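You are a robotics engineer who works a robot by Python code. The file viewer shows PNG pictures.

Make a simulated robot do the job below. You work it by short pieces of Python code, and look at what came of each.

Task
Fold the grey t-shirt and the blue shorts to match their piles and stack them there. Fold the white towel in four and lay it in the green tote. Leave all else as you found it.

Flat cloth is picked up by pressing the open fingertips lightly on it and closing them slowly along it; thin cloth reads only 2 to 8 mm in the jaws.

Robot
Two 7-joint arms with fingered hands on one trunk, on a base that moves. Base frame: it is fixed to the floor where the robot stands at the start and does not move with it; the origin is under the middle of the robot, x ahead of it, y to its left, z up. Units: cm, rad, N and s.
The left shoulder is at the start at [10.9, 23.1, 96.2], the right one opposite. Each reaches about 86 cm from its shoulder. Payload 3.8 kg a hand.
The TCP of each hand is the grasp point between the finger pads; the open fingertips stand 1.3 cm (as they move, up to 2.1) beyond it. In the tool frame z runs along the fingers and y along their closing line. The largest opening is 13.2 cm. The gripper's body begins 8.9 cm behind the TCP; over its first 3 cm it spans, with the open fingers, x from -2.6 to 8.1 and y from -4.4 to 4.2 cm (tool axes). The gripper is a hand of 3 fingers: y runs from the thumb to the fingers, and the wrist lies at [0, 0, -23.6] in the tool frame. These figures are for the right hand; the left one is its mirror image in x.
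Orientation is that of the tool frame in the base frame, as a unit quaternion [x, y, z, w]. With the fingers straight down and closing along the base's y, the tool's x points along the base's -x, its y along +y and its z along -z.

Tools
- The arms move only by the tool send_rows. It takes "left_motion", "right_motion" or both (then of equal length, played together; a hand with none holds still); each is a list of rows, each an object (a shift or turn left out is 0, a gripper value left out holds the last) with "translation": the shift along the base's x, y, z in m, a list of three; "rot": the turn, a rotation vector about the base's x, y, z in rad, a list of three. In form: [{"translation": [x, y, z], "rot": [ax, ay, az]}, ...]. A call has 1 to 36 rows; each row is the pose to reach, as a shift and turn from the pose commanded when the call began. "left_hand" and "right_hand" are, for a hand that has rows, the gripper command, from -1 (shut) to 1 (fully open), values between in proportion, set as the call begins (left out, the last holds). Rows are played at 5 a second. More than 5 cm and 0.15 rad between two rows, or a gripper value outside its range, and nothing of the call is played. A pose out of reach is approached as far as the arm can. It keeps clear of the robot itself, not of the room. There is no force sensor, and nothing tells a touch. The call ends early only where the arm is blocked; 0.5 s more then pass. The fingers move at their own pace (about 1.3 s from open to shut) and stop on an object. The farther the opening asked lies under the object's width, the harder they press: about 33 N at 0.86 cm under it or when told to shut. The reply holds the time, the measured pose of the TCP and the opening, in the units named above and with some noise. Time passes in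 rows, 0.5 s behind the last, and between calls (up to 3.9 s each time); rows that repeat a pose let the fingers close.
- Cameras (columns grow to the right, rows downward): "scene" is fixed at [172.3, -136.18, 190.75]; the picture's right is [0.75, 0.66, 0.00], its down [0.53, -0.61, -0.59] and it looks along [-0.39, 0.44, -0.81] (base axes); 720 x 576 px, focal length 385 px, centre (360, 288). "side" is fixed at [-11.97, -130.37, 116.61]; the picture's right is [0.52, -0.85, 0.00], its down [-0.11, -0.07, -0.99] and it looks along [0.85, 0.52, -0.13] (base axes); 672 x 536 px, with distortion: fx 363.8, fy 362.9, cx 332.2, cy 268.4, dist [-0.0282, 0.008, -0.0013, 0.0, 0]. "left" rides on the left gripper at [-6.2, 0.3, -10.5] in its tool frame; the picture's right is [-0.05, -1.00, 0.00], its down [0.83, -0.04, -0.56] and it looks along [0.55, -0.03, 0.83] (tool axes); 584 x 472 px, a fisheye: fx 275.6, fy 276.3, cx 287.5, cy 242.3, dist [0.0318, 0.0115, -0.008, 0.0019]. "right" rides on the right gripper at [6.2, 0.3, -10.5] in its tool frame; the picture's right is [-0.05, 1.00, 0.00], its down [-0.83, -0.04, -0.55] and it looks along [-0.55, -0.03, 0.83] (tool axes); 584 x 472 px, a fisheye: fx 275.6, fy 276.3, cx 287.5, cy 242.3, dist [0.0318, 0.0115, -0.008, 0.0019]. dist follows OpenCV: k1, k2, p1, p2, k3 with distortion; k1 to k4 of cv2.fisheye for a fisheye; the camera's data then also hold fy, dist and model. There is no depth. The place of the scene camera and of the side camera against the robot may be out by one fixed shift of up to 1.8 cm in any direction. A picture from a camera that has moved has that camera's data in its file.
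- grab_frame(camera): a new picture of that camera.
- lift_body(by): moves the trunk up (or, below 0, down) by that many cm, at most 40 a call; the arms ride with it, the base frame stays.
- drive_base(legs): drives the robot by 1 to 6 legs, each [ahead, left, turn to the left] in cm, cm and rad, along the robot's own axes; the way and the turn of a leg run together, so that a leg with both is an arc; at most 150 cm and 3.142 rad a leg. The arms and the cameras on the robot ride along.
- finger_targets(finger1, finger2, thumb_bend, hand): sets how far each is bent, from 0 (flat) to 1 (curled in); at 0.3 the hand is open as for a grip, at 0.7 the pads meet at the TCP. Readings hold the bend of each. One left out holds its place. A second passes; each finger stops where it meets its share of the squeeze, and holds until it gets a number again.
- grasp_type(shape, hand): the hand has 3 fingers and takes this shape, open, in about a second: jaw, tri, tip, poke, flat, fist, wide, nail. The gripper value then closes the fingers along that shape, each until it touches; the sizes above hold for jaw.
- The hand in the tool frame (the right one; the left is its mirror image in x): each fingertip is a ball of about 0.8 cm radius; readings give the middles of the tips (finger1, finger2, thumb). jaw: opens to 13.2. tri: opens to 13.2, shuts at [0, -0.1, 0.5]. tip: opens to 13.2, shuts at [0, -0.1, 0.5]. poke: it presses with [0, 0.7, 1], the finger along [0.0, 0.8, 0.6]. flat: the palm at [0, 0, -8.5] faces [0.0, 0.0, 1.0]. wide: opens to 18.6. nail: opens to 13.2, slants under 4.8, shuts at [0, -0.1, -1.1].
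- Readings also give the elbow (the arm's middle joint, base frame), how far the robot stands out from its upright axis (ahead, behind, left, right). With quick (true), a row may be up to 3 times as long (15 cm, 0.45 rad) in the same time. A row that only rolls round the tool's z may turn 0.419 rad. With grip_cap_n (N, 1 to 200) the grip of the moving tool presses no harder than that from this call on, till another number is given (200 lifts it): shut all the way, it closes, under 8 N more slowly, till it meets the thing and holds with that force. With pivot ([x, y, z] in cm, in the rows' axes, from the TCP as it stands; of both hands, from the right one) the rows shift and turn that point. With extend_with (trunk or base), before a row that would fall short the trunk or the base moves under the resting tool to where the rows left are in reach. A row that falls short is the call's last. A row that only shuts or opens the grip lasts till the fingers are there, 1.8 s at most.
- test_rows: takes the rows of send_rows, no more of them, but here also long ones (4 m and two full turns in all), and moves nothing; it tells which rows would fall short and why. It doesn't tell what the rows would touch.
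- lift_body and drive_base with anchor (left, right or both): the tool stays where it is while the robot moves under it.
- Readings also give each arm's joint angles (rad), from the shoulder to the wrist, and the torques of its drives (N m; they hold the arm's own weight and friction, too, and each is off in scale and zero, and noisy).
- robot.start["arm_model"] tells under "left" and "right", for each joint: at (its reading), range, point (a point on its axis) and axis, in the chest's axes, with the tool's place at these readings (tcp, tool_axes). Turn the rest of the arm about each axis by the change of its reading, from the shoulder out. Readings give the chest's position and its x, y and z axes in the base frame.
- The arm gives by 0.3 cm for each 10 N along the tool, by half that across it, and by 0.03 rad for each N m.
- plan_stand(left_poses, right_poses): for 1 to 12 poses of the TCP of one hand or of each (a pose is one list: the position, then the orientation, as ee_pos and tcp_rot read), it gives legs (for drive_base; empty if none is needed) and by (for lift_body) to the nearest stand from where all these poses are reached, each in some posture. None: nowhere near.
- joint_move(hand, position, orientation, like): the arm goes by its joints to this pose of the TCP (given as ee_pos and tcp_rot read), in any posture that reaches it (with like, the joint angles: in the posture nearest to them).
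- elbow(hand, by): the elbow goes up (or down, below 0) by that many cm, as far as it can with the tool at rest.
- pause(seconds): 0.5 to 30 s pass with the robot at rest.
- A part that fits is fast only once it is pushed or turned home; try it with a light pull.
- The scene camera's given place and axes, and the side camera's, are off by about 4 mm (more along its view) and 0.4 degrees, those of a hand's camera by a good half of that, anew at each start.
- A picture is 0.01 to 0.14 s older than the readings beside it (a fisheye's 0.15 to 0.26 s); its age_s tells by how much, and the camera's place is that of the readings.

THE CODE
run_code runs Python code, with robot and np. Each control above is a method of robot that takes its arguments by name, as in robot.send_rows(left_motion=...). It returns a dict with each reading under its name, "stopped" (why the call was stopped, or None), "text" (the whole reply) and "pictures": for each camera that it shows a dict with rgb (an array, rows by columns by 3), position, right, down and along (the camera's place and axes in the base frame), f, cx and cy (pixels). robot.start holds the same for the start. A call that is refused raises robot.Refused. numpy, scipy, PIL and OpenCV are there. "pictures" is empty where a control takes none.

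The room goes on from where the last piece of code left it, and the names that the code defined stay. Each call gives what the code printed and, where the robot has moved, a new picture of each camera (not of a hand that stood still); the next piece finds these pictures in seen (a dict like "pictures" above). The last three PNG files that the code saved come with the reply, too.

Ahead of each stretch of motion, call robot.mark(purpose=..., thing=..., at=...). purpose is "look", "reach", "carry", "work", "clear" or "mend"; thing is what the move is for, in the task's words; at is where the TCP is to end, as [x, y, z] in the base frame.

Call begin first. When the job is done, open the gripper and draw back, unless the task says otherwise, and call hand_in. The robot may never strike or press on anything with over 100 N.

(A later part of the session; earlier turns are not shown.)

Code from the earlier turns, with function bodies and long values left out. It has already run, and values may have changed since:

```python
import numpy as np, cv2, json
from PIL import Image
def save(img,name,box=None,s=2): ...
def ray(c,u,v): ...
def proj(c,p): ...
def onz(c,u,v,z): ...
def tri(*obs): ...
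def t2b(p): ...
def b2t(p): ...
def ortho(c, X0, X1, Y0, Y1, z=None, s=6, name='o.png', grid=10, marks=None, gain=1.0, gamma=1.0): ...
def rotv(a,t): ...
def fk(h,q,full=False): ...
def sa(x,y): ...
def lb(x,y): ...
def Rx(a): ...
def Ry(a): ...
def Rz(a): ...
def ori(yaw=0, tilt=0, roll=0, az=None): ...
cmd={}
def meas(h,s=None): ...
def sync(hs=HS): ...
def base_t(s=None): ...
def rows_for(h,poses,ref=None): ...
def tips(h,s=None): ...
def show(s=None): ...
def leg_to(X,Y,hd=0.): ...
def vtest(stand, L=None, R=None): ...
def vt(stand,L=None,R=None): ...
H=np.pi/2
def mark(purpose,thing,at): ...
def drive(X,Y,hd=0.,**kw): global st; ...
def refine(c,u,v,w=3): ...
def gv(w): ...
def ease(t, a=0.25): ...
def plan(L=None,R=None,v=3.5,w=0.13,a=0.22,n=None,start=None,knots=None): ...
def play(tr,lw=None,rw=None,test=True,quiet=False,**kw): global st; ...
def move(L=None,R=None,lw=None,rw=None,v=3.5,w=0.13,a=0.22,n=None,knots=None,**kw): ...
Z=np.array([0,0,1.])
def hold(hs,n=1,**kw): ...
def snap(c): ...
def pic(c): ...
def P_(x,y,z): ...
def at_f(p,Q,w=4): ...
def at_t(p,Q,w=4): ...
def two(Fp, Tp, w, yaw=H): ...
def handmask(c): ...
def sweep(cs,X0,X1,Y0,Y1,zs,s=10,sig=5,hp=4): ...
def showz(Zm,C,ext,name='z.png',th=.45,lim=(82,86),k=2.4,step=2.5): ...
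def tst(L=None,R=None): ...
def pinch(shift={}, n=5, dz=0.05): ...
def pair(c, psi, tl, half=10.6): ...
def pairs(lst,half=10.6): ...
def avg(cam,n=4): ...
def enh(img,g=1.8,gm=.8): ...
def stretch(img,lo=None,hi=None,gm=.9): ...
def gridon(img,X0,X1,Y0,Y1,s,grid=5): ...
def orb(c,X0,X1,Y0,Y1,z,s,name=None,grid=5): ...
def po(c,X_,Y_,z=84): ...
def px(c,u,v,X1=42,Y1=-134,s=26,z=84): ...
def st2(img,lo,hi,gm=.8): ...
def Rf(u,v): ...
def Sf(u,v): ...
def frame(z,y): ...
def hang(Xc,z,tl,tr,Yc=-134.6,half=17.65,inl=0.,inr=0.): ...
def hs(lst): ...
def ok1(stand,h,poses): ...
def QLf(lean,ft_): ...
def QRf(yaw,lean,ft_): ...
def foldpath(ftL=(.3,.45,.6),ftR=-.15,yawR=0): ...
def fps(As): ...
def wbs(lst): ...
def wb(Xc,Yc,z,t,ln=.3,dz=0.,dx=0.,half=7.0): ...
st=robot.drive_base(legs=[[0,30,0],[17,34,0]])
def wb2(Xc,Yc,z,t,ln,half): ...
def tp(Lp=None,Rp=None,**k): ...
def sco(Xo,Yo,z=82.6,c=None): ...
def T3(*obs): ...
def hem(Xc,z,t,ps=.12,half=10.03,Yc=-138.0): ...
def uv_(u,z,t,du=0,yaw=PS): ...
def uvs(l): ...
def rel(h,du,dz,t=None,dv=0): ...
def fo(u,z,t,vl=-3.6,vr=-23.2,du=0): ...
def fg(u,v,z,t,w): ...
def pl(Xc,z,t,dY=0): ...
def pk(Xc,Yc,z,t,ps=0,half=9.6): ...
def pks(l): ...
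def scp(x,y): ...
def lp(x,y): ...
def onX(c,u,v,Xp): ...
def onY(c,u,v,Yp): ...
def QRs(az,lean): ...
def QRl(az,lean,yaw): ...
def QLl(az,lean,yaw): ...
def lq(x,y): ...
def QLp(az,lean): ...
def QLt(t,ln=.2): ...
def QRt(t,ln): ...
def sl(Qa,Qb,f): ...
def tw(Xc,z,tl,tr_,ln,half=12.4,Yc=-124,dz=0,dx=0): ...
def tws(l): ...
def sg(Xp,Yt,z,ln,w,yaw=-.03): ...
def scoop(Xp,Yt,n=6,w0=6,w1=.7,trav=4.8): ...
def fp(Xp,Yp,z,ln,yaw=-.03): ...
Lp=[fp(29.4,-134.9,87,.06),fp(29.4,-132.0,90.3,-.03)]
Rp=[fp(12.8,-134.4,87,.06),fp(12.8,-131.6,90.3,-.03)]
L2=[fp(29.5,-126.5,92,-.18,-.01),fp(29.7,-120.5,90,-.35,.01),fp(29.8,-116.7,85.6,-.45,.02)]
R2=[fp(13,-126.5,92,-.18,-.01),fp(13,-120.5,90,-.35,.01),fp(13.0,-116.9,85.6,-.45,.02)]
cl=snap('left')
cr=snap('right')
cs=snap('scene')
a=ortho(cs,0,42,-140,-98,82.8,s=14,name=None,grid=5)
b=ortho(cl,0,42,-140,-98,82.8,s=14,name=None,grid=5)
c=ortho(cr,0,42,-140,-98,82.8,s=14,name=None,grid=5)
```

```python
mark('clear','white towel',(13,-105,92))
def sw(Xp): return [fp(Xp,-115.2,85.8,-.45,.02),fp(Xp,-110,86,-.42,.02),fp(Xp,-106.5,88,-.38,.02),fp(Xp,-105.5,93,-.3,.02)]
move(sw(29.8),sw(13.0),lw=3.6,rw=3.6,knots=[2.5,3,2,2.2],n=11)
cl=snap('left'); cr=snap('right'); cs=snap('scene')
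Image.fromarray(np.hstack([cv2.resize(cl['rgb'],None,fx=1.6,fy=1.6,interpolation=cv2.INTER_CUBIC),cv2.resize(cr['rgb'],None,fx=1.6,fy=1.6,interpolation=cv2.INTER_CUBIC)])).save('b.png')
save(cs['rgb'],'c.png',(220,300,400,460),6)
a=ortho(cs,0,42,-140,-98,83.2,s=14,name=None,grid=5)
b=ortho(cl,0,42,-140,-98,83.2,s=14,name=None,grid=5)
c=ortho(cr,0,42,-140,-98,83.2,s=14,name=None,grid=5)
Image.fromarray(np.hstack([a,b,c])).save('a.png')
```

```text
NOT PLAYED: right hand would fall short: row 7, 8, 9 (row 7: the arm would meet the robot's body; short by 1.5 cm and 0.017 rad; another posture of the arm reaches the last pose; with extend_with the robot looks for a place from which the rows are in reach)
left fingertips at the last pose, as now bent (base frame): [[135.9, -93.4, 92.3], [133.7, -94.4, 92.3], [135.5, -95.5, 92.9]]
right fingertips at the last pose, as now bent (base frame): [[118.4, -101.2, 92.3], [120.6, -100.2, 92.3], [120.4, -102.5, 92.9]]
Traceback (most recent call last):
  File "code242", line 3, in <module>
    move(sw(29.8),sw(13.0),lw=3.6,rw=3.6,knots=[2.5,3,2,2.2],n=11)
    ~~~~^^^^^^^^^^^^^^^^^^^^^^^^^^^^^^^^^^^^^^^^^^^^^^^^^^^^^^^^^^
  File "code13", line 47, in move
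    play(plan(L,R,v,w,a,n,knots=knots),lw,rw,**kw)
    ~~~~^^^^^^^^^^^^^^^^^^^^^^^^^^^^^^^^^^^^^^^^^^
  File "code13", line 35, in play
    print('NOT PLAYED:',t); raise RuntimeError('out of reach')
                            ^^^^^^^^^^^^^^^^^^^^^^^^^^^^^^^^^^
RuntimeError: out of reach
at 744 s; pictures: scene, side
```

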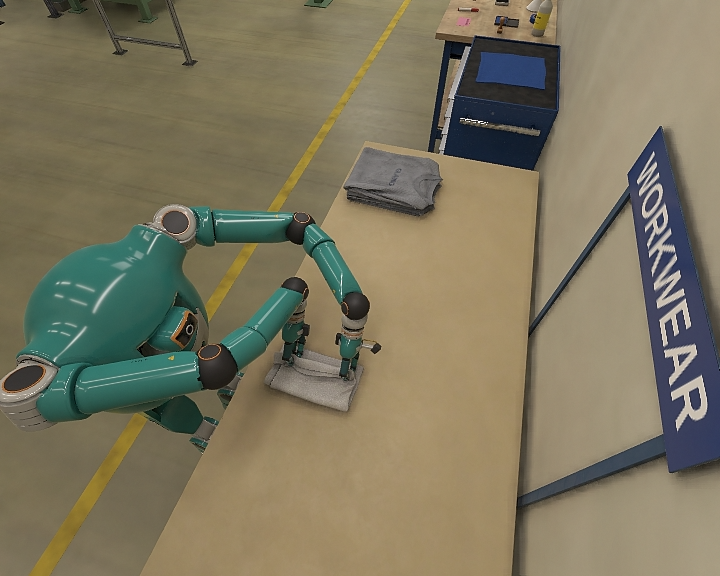

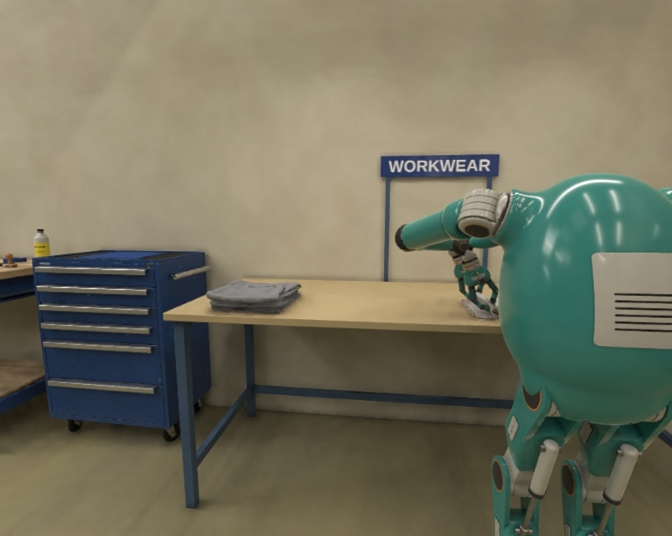

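```python
def sw(Xp): return [fp(Xp,-115.2,85.8,-.43,.02),fp(Xp,-110,86,-.28,.02),fp(Xp,-106.8,88,-.16,.02),fp(Xp,-106,93,-.1,.02)]
print(tp(sw(29.8),sw(13.0),knots=[2.5,3,2,2.2],n=11))
move(sw(29.8),sw(13.0),lw=3.6,rw=3.6,knots=[2.5,3,2,2.2],n=11)
cl=snap('left'); cr=snap('right'); cs=snap('scene')
Image.fromarray(np.hstack([cv2.resize(cl['rgb'],None,fx=1.6,fy=1.6,interpolation=cv2.INTER_CUBIC),cv2.resize(cr['rgb'],None,fx=1.6,fy=1.6,interpolation=cv2.INTER_CUBIC)])).save('b.png')
save(cs['rgb'],'c.png',(220,300,400,460),6)
a=ortho(cs,0,42,-140,-98,83.2,s=14,name=None,grid=5)
b=ortho(cl,0,42,-140,-98,83.2,s=14,name=None,grid=5)
c=ortho(cr,0,42,-140,-98,83.2,s=14,name=None,grid=5)
Image.fromarray(np.hstack([a,b,c])).save('a.png')
```

```text
(11, 'every row is in reach')
t 746.3 stopped None base [ -24.5  -127.33    0.01] chest z 116.66
  left p [  29.84 -106.     93.1 ] err [0.04 0.   0.1 ] rerr 0.007 w 3.59 tipz [92.31 92.37 92.99] 
     q [ 1.48  1.02 -1.14  1.48 -1.53  1.5  -0.78] tau [16.47  6.05  6.99 -0.3   0.14  0.01 -0.19] elb [  6.49 -84.94 116.46]
  right p [  12.99 -105.85   93.08] err [-0.01  0.15  0.08] rerr 0.004 w 3.65 tipz [92.35 92.35 92.98] 
     q [ 1.97 -0.1  -1.4   0.97  1.69 -1.56 -0.12] tau [12.57  5.97  6.52  0.22 -0.18 -0.19 -0.11] elb [   6.8  -132.83  119.55]
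at 746 s; pictures: scene, right, left, side, b.png, c.png, a.png
```

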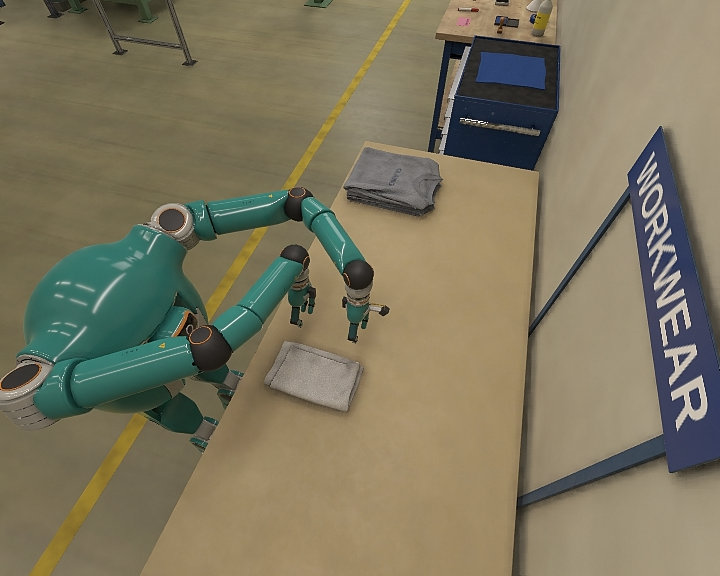

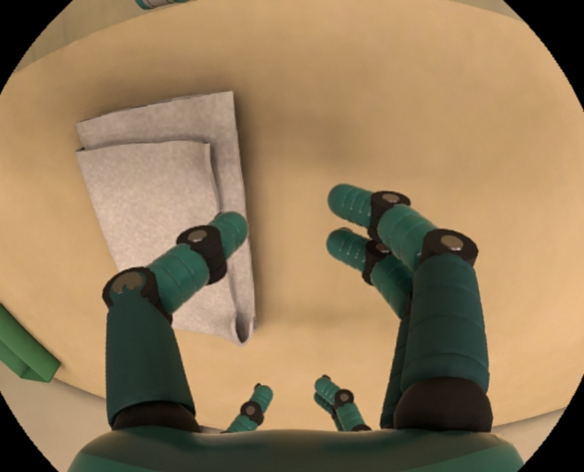

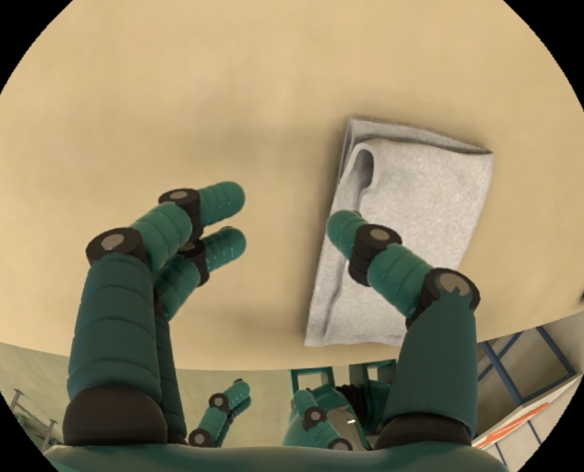

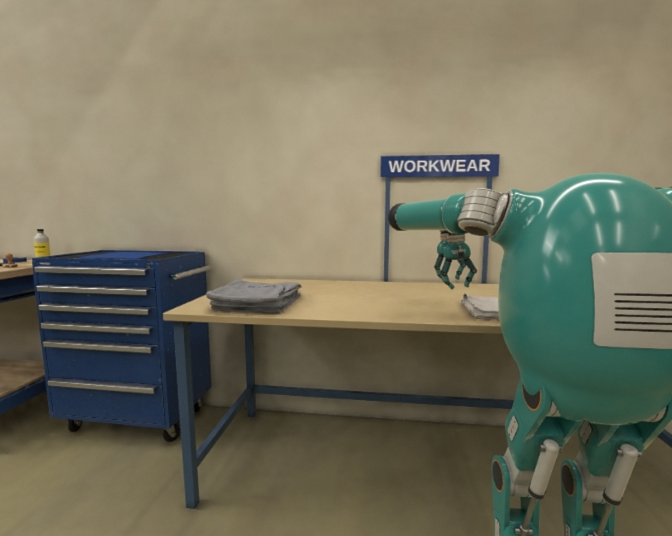

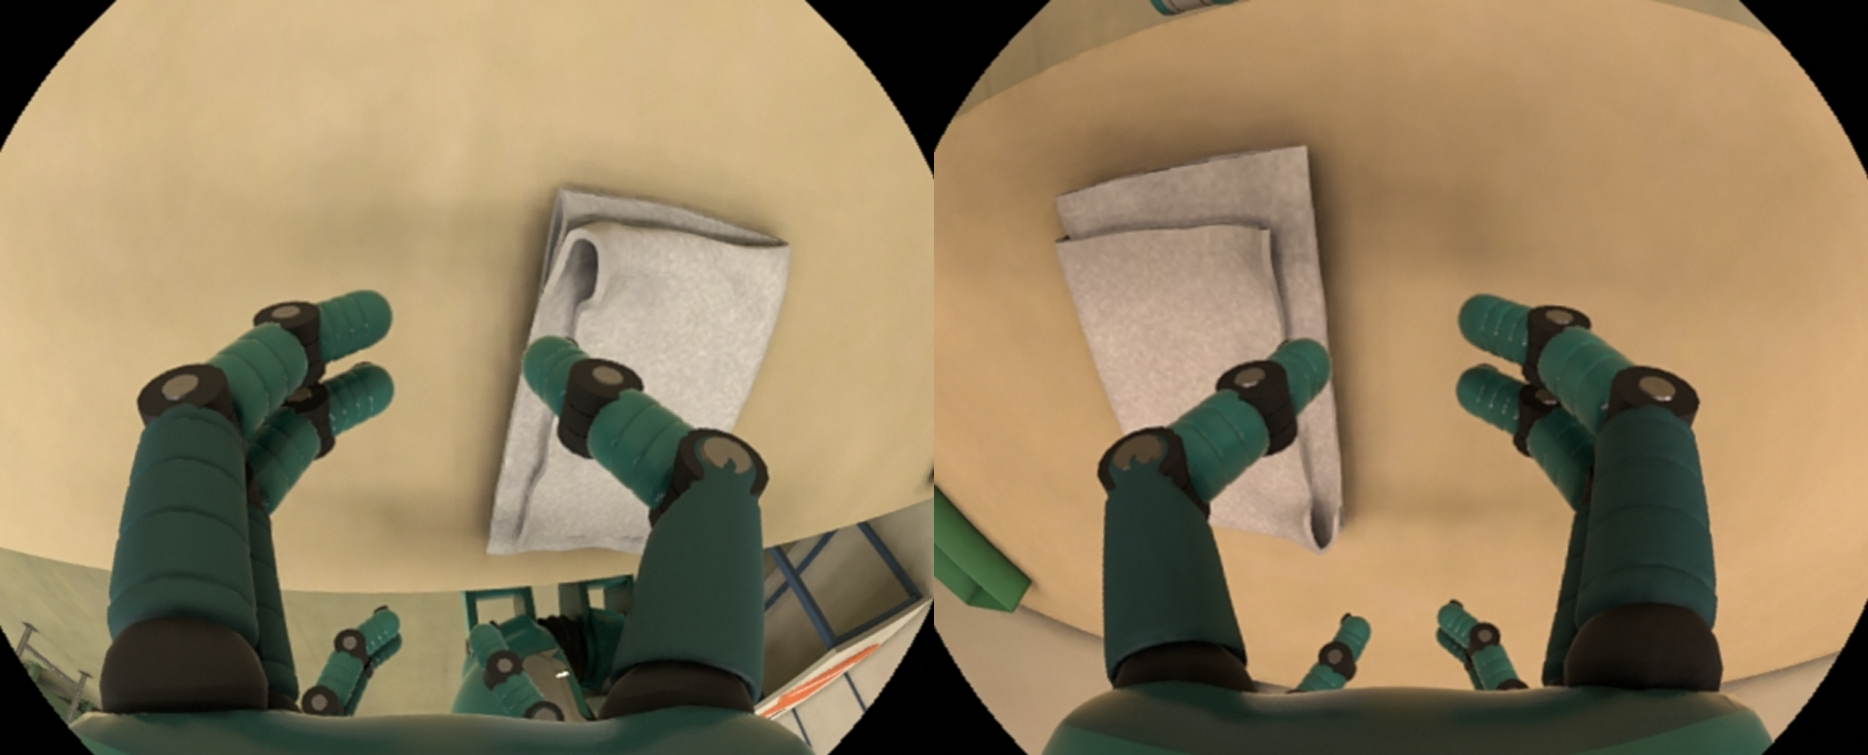

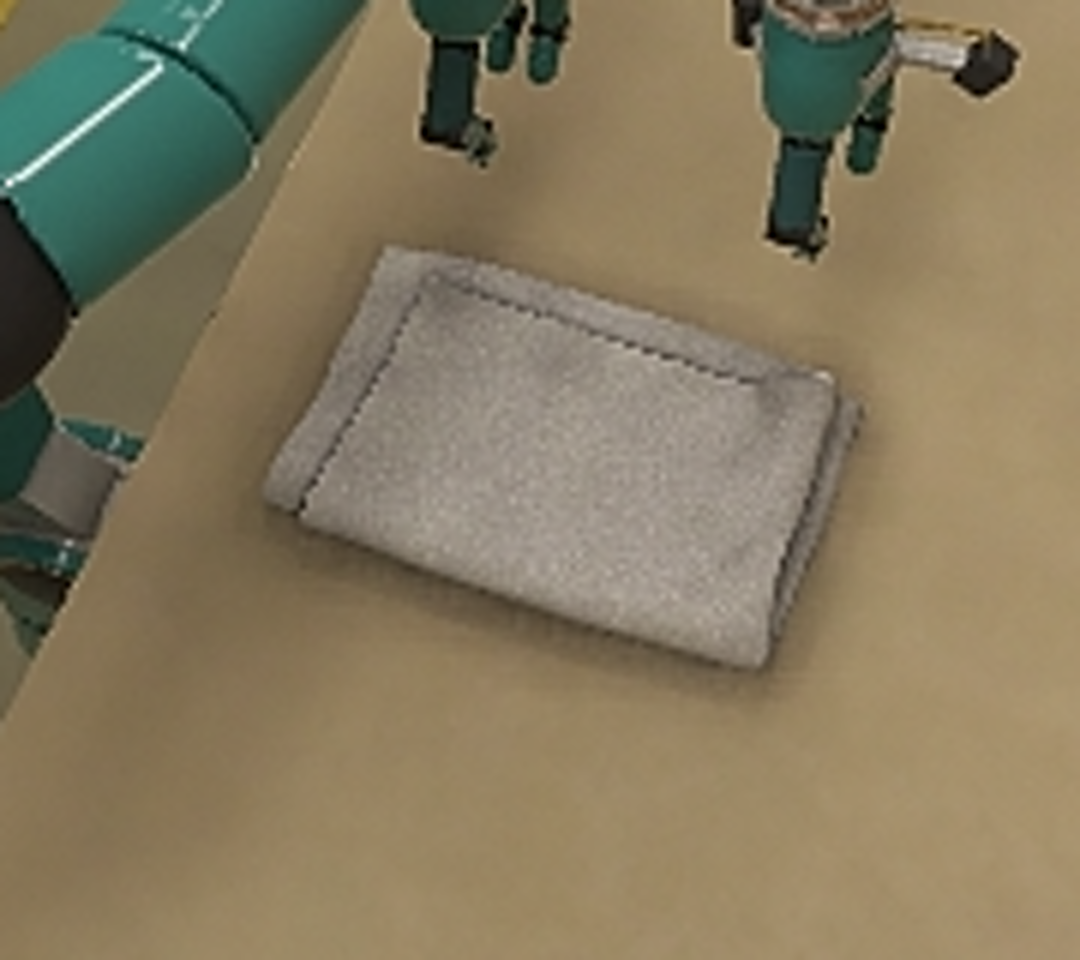

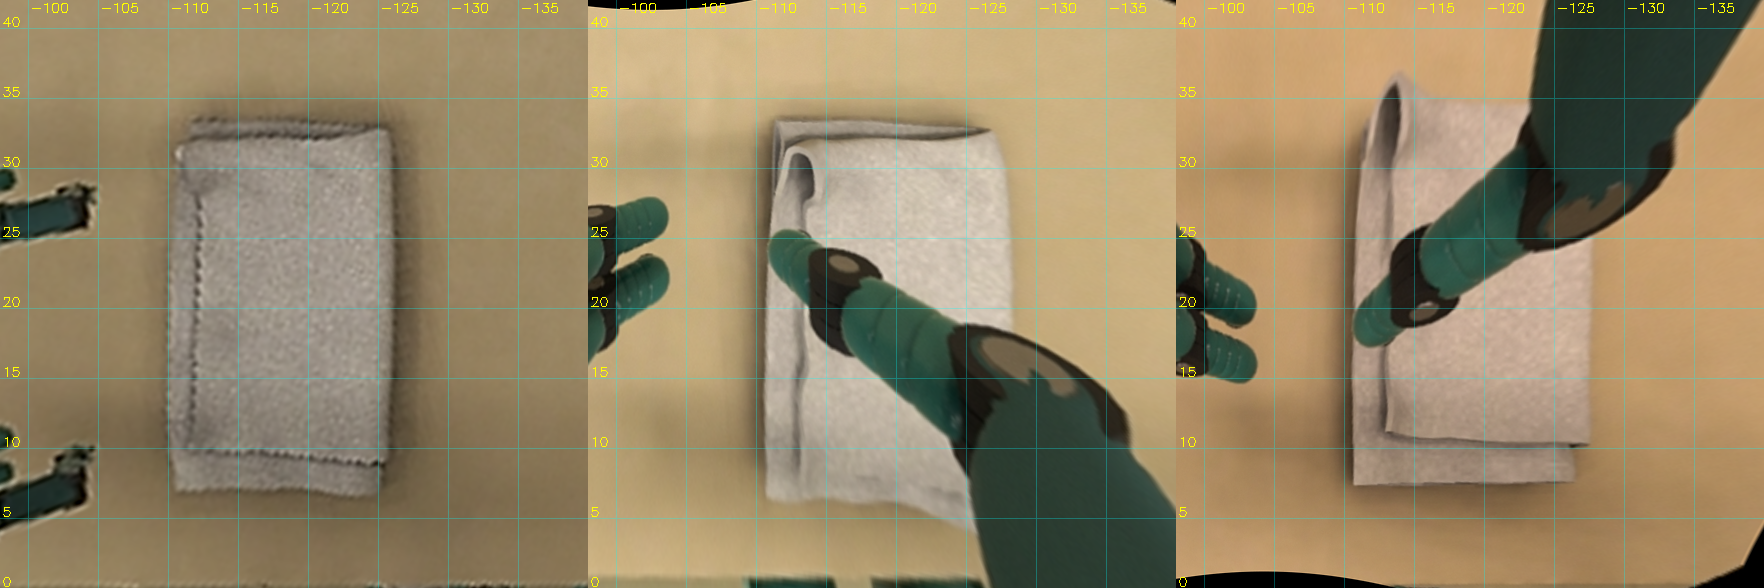

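```python
print(st['text'])
cd=snap('side')
save(cd['rgb'],'a.png',(440,160,672,536),4)
save(robot.start['pictures']['scene']['rgb'],'b.png',None,2)
save(cs['rgb'],'c.png',(100,300,320,520),5)
```

```text
clock: 746.3
left_ee_pos: [135.54, -95.27, 93.1]
left_tcp_rot: [-0.215, 0.975, -0.049, 0.014]
left_width: 3.59
left_shape: jaw
left_bend: [0.59, 0.59, 0.59]
left_fingertips: [[-1.24, 2.43, 0.55], [1.17, 2.6, 0.46], [-0.03, -2.71, 0.39]]
left_joint angles: [1.484, 1.018, -1.141, 1.482, -1.534, 1.499, -0.782]
left_joint torques: [16.47, 6.05, 6.99, -0.3, 0.14, 0.01, -0.19]
left_elbow: [105.69, -85.41, 116.46]
right_ee_pos: [120.07, -101.93, 93.08]
right_tcp_rot: [-0.214, 0.976, -0.048, 0.01]
right_width: 3.65
right_shape: jaw
right_bend: [0.59, 0.59, 0.59]
right_fingertips: [[1.19, 2.54, 0.48], [-1.24, 2.58, 0.48], [-0.02, -2.67, 0.36]]
right_joint angles: [1.974, -0.103, -1.396, 0.969, 1.689, -1.557, -0.124]
right_joint torques: [12.57, 5.97, 6.52, 0.22, -0.18, -0.19, -0.11]
right_elbow: [125.28, -129.11, 119.55]
left joints allow a turn about the tool's z of: [2.094, -3.665]
right joints allow a turn about the tool's z of: [3.142, -2.793]
trunk travel left (down, up): [-46.2, 2.0]
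robot x, y, heading: [94.42, -136.7, 0.422]
stands out: [62.8, 28.0, 49.2, 32.1]
chest position: [94.52, -136.82, 116.66]
chest axes: [[0.8924, 0.3979, -0.2126], [-0.4072, 0.9133, 0.0], [0.1942, 0.0866, 0.9771]]
at 746 s; pictures: a.png, b.png, c.png
```

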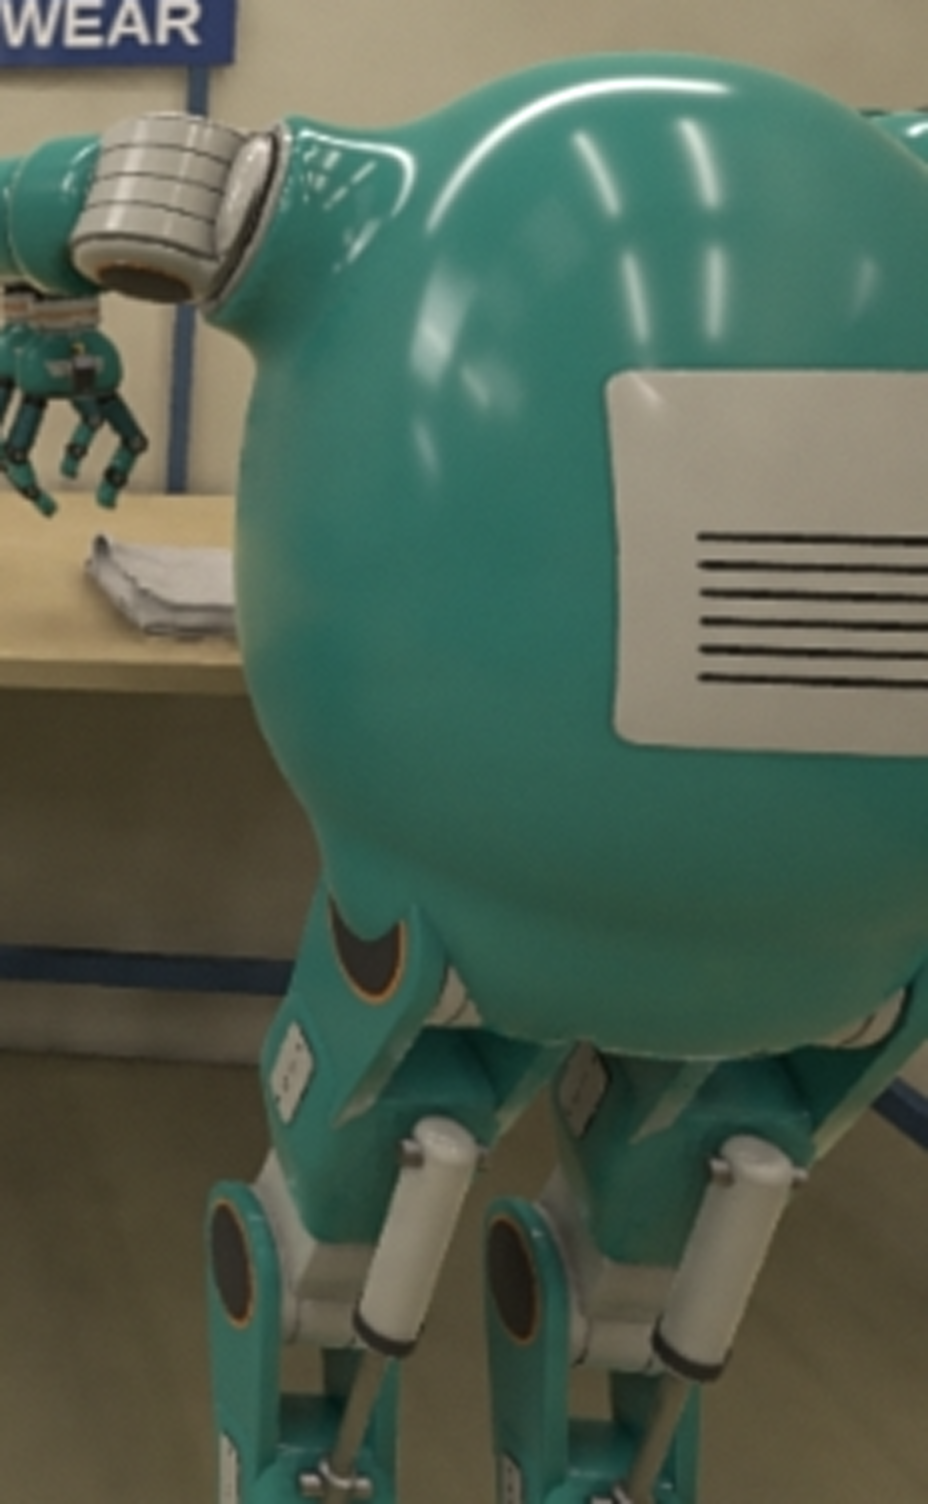

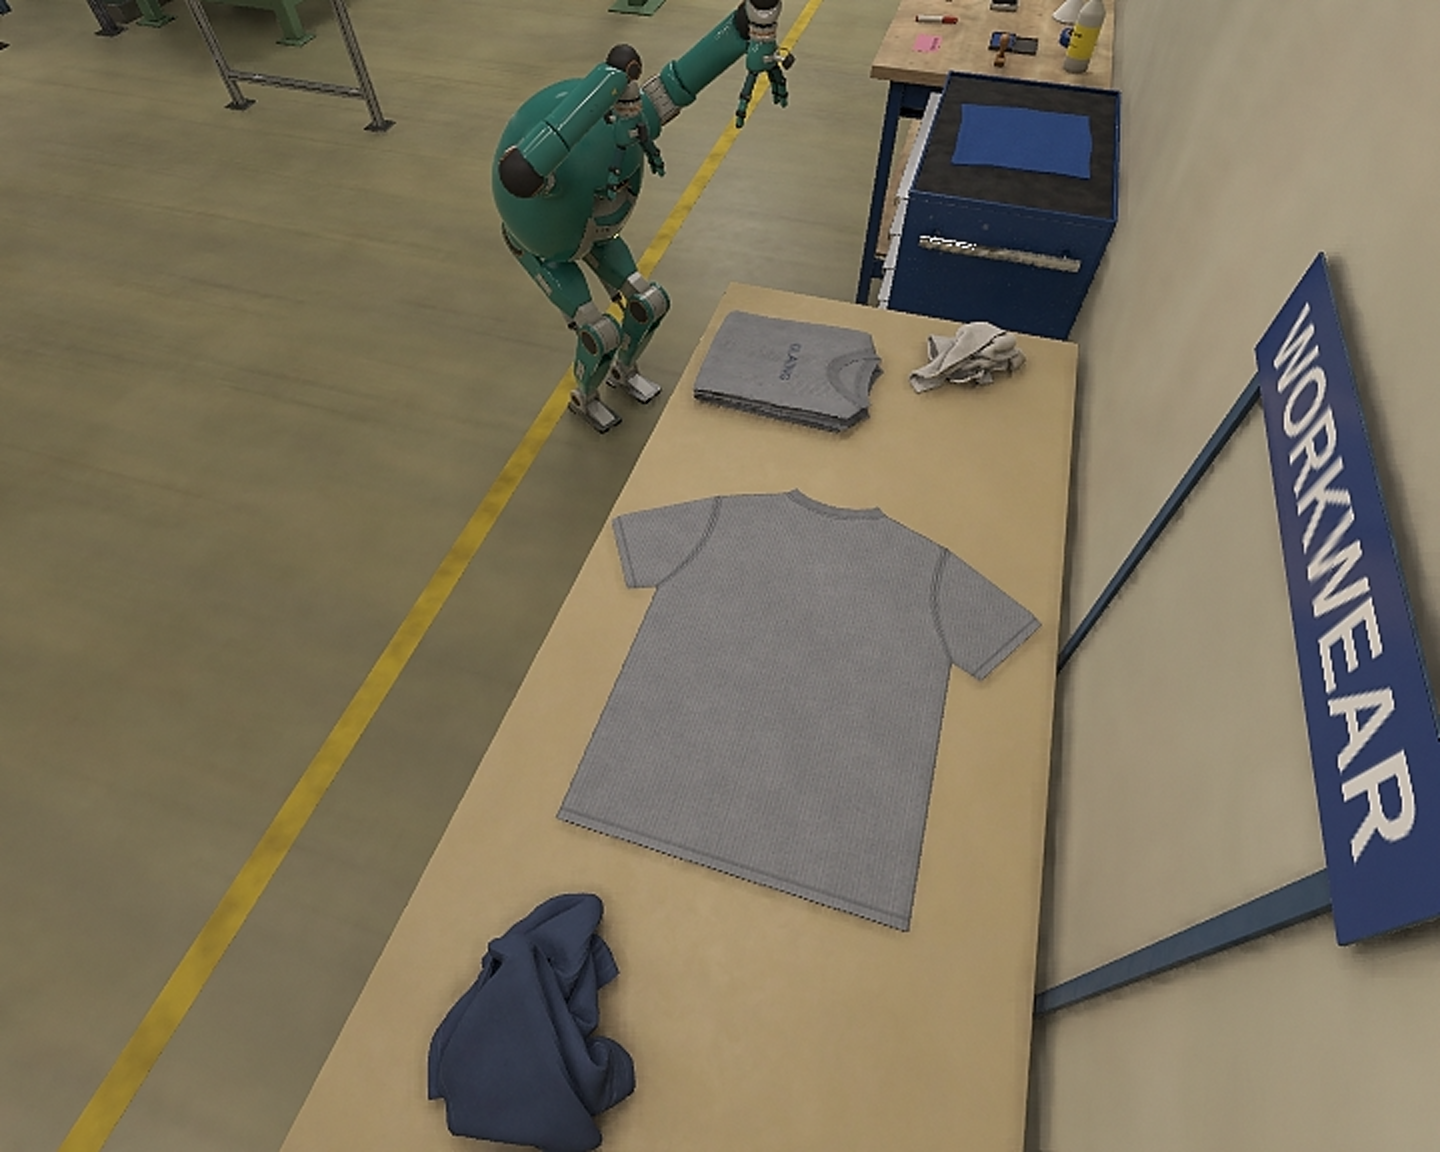

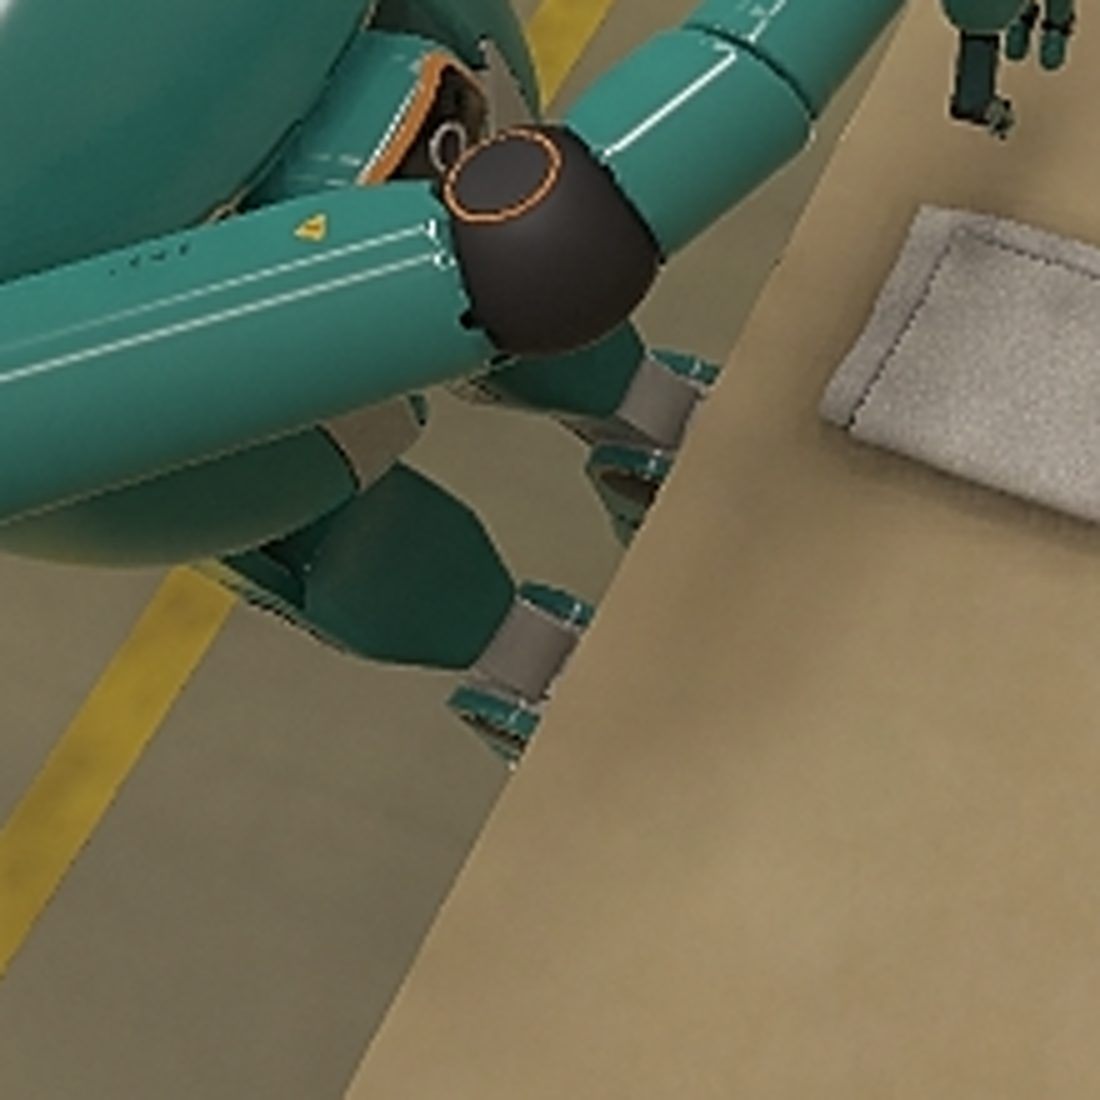

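```python
TC=np.array([58.1,-190.1,0]); U=np.array([0.4,-0.917,0]); U/=np.linalg.norm(U); V=np.cross(Z,U)
YW=np.arctan2(U[0],-U[1]); print(YW,V)
def tq(u,z,ln,v=0,ft=0): return (TC+U*u+V*v+Z*z, Rz(YW)@Ry(-ft)@Rx(-ln)@ori(0,0))
lay=[tq(10,114,.15),tq(11,106,.3),tq(8,100,.4),tq(3,94,.45),tq(-3,89,.45),tq(-7,86.5,.35)]
for stand in [(-18,-177,.7),(-18,-180,.9),(-17,-175,.8),(-18,-183,1.0),(-19,-185,1.1)]:
    sh=np.array([stand[0],stand[1],116.9])+Rz(stand[2])@np.array([2.15,-24.3,0])
    print(stand,sh.round(1),[round(float(np.linalg.norm(p-23.6*Q[:,2]-sh)),1) for p,Q in lay])
    print(vt(stand,None,lay))
```

```text
0.4113229878135915 [ 0.92  0.4  -0.  ]
(-18, -177, 0.7) [  -0.7 -194.2  116.9] [64.7, 61.5, 58.8, 56.9, 56.3, 56.3]
right hand would fall short: row 1 (row 1: the arm is stretched; short by 0.8 cm and 0.0 rad; another posture of the arm reaches the last pose; with extend_with the robot looks for a place from which the rows are in reach)
(-18, -180, 0.9) [   2.4 -193.4  116.9] [61.8, 58.5, 55.6, 53.8, 53.2, 53.2]
every row is in reach
(-17, -175, 0.8) [   1.9 -190.4  116.9] [62.5, 59.0, 55.9, 53.7, 52.8, 52.7]
every row is in reach
(-18, -183, 1.0) [   3.6 -194.3  116.9] [60.7, 57.3, 54.5, 52.7, 52.3, 52.4]
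every row is in reach
(-19, -185, 1.1) [   3.6 -194.1  116.9] [60.6, 57.3, 54.4, 52.7, 52.2, 52.3]
every row is in reach
at 746 s; pictures: scene, side
```

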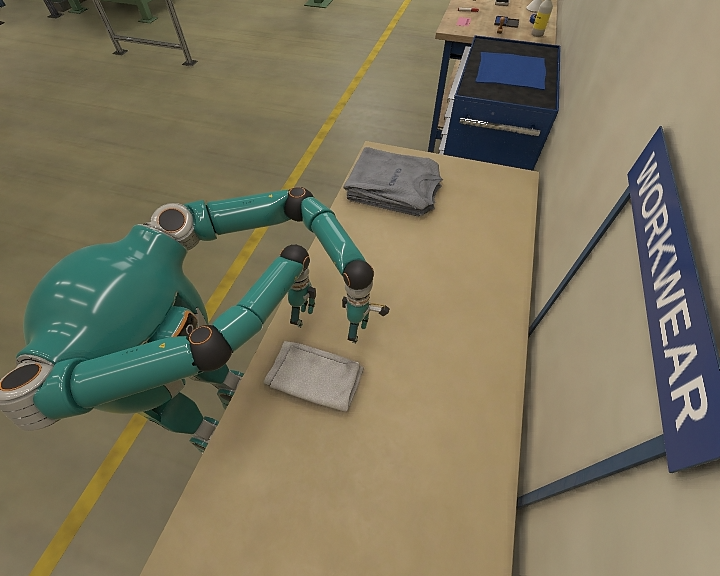

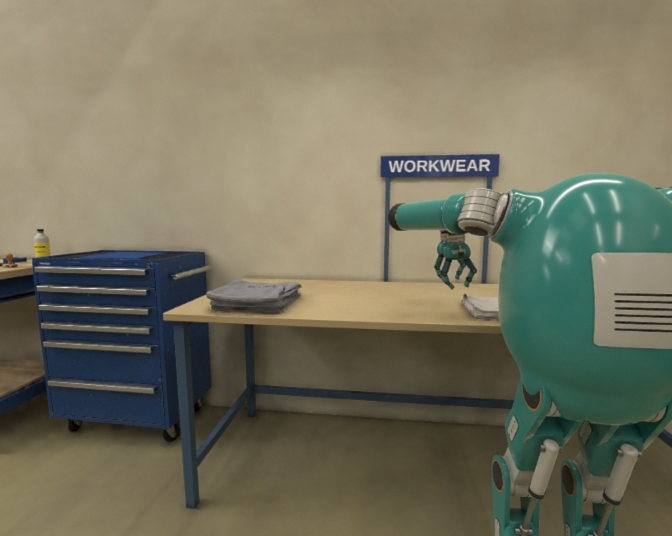

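```python
def gq(Xt,Yp,z,ln,w,yaw=H-.02): return at_t((Xt,Yp,z),Rz(yaw)@Rx(ln)@ori(0,0),w)
S1=(-19,-127.3,.12)
pre=gq(34.6,-119,89,.15,6.4); gr=gq(34.6,-119,83,.15,6.4)
print(pre[0],gr[0], gr[0]+gr[1]@np.array([0,4.05,.5]))
print(vt(S1,None,[pre,gr]))
mark('reach','white towel',gr[0])
drive(*S1)
b=base_t()
def rel(x,y,z,yaw=0,tilt=0):
    b=base_t(); return (np.array([b[0],b[1],0])+Rz(b[2])@np.array([x,y,z],float),ori(b[2]+yaw,tilt))
Lp=[rel(46,30,99),rel(38,33,101)]
mid=((cmd['right'][0]+pre[0])/2+Z*3,sl(cmd['right'][1],pre[1],.55))
print(tp(Lp,[mid,pre]))
move(Lp,[mid,pre],rw=6.4)
cr=snap('right'); cs=snap('scene')
save(cr['rgb'],'b.png',None,2)
a=ortho(cs,0,42,-140,-98,83.2,s=14,name=None,grid=5)
c=ortho(cr,0,42,-140,-98,83.2,s=14,name=None,grid=5,marks=[(34.6,-119),(26.6,-117.8),(26.6,-120.2)])
Image.fromarray(np.hstack([a,c])).save('a.png')
```

```text
[  30.61 -118.92   90.04] [  30.61 -118.92   84.04] [  26.53 -118.84   84.15]
every row is in reach
t 747.8 stopped None base [ -19.15 -127.38    0.12] chest z 116.64
  left p [  32.45 -100.11   93.09] err [0. 0. 0.] rerr 0.000 w 3.59 tipz [92.3  92.36 92.98] 
     q [ 1.48  1.02 -1.14  1.48 -1.53  1.5  -0.78] tau [15.81  6.44  7.03 -0.11 -0.02 -0.09 -0.14] elb [  6.67 -81.71 116.42]
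  right p [  15.69 -101.92   93.08] err [0. 0. 0.] rerr 0.000 w 3.65 tipz [92.35 92.35 92.99] 
     q [ 1.97 -0.1  -1.4   0.97  1.69 -1.56 -0.13] tau [12.59  6.68  6.06  0.69 -0.17  0.01 -0.04] elb [  12.74 -129.01  119.49]
(15, 'every row is in reach')
t 751.3 stopped None base [ -19.13 -127.38    0.12] chest z 116.69
  left p [ 14.52 -90.1  101.02] err [-0.1  -0.04  0.02] rerr 0.008 w 3.59 tipz [100.45 100.55 100.65] 
     q [ 1.39  1.66 -1.    2.12 -1.33  1.56 -0.74] tau [ 9.11  5.8   6.15 -1.77 -0.15  0.08 -0.07] elb [ -9.92 -72.47 124.18]
  right p [  30.88 -119.02   89.88] err [ 0.27 -0.1  -0.16] rerr 0.003 w 6.33 tipz [89.99 89.91 88.85] 
     q [ 1.69  0.39 -1.31  1.1   1.66 -1.56 -1.96] tau [16.28  5.36  7.51  1.25 -0.02 -0.11 -0.04] elb [  19.96 -145.19  115.54]
at 751 s; pictures: scene, right, left, side, b.png, a.png
```

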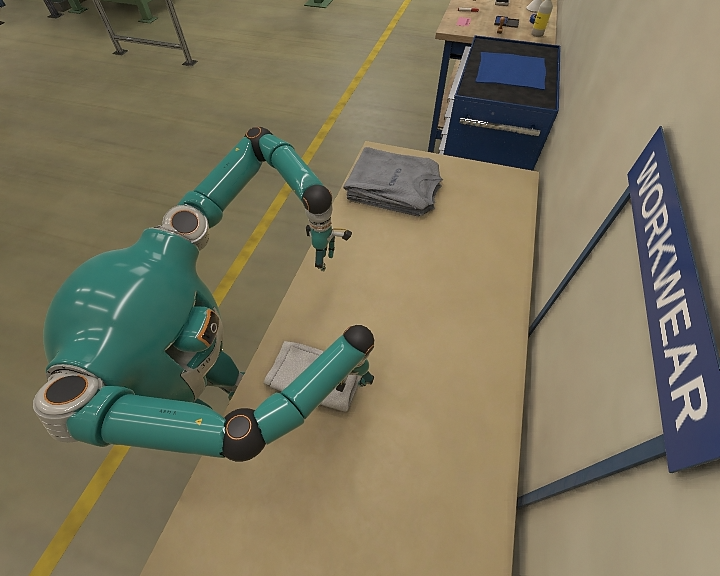

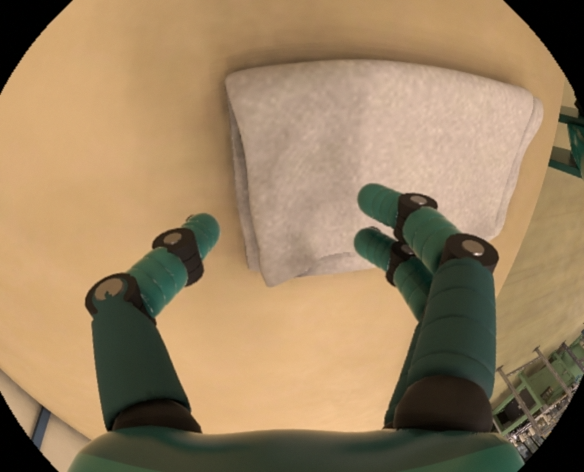

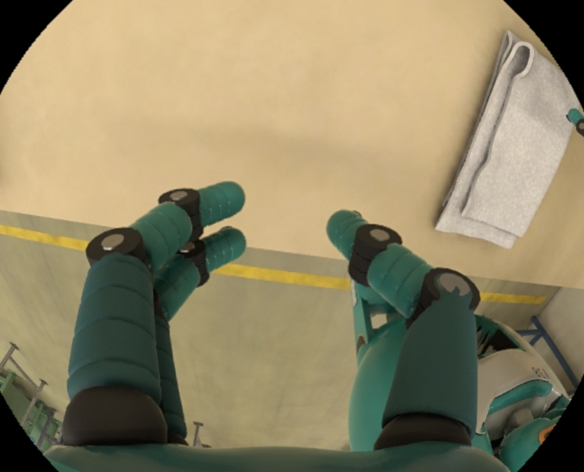

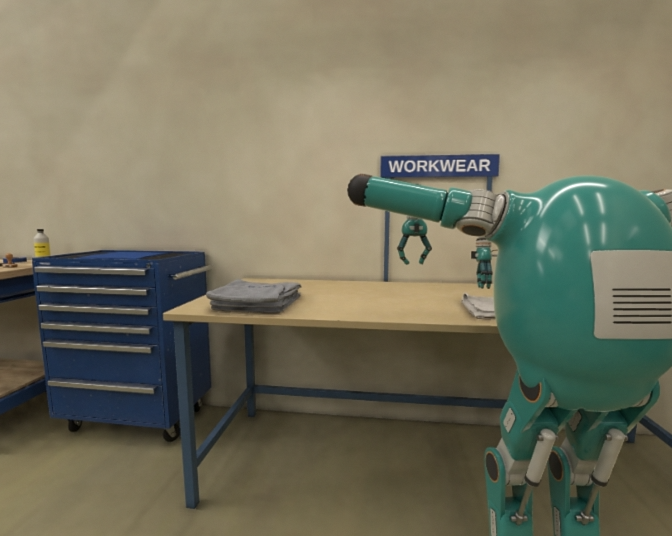

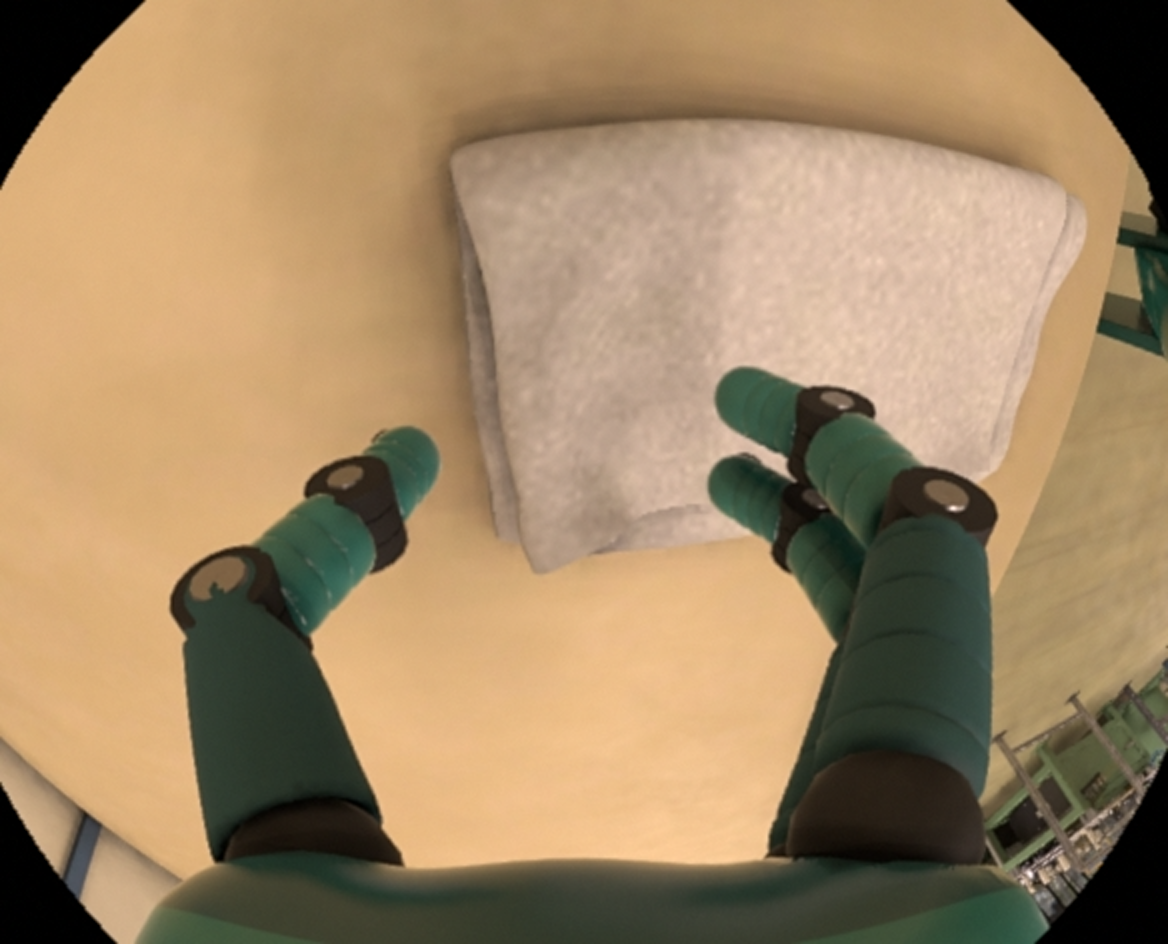

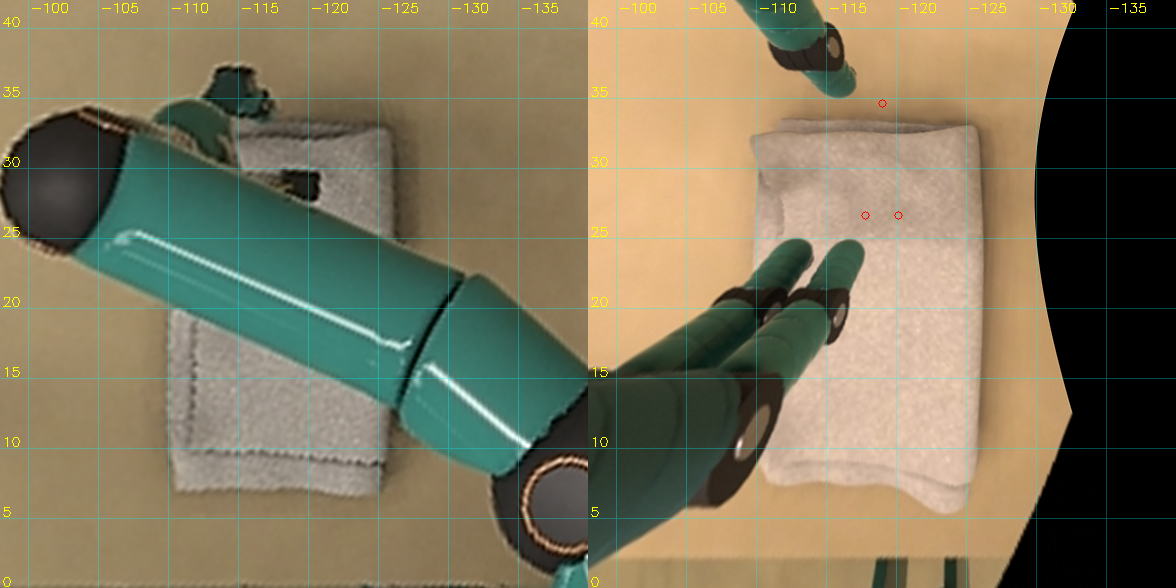

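```python
gr=gq(34.5,-118.8,82.98,.11,6.4)
print(gr[0]+gr[1]@np.array([0,4.05,.5]))
move(None,[gr],v=1.6)
print(tips('right'))
cr=snap('right'); save(cr['rgb'],'b.png',None,2)
```

```text
[  26.39 -118.64   83.81]
t 752.8 stopped None base [ -19.13 -127.38    0.12] chest z 116.71
  left p [ 14.52 -90.09 101.  ] err [-0.1  -0.02  0.  ] rerr 0.008 w 3.59 tipz [100.43 100.53 100.63] 
     q [ 1.39  1.65 -1.    2.12 -1.34  1.56 -0.74] tau [ 8.51  5.71  6.18 -1.72 -0.06 -0.04 -0.12] elb [ -9.92 -72.47 124.18]
  right p [  30.72 -118.74   84.14] err [ 0.25 -0.02  0.28] rerr 0.007 w 6.38 tipz [84.1  84.03 83.25] 
     q [ 1.62  0.35 -1.38  1.09  1.6  -1.44 -1.95] tau [12.95  3.46  5.38  0.87 -0.15  0.04 -0.03] elb [  19.57 -144.89  112.88]
[[  26.65 -119.84   84.1 ]
 [  26.72 -117.44   84.03]
 [  34.75 -118.83   83.25]]
at 753 s; pictures: scene, right, side, b.png
```

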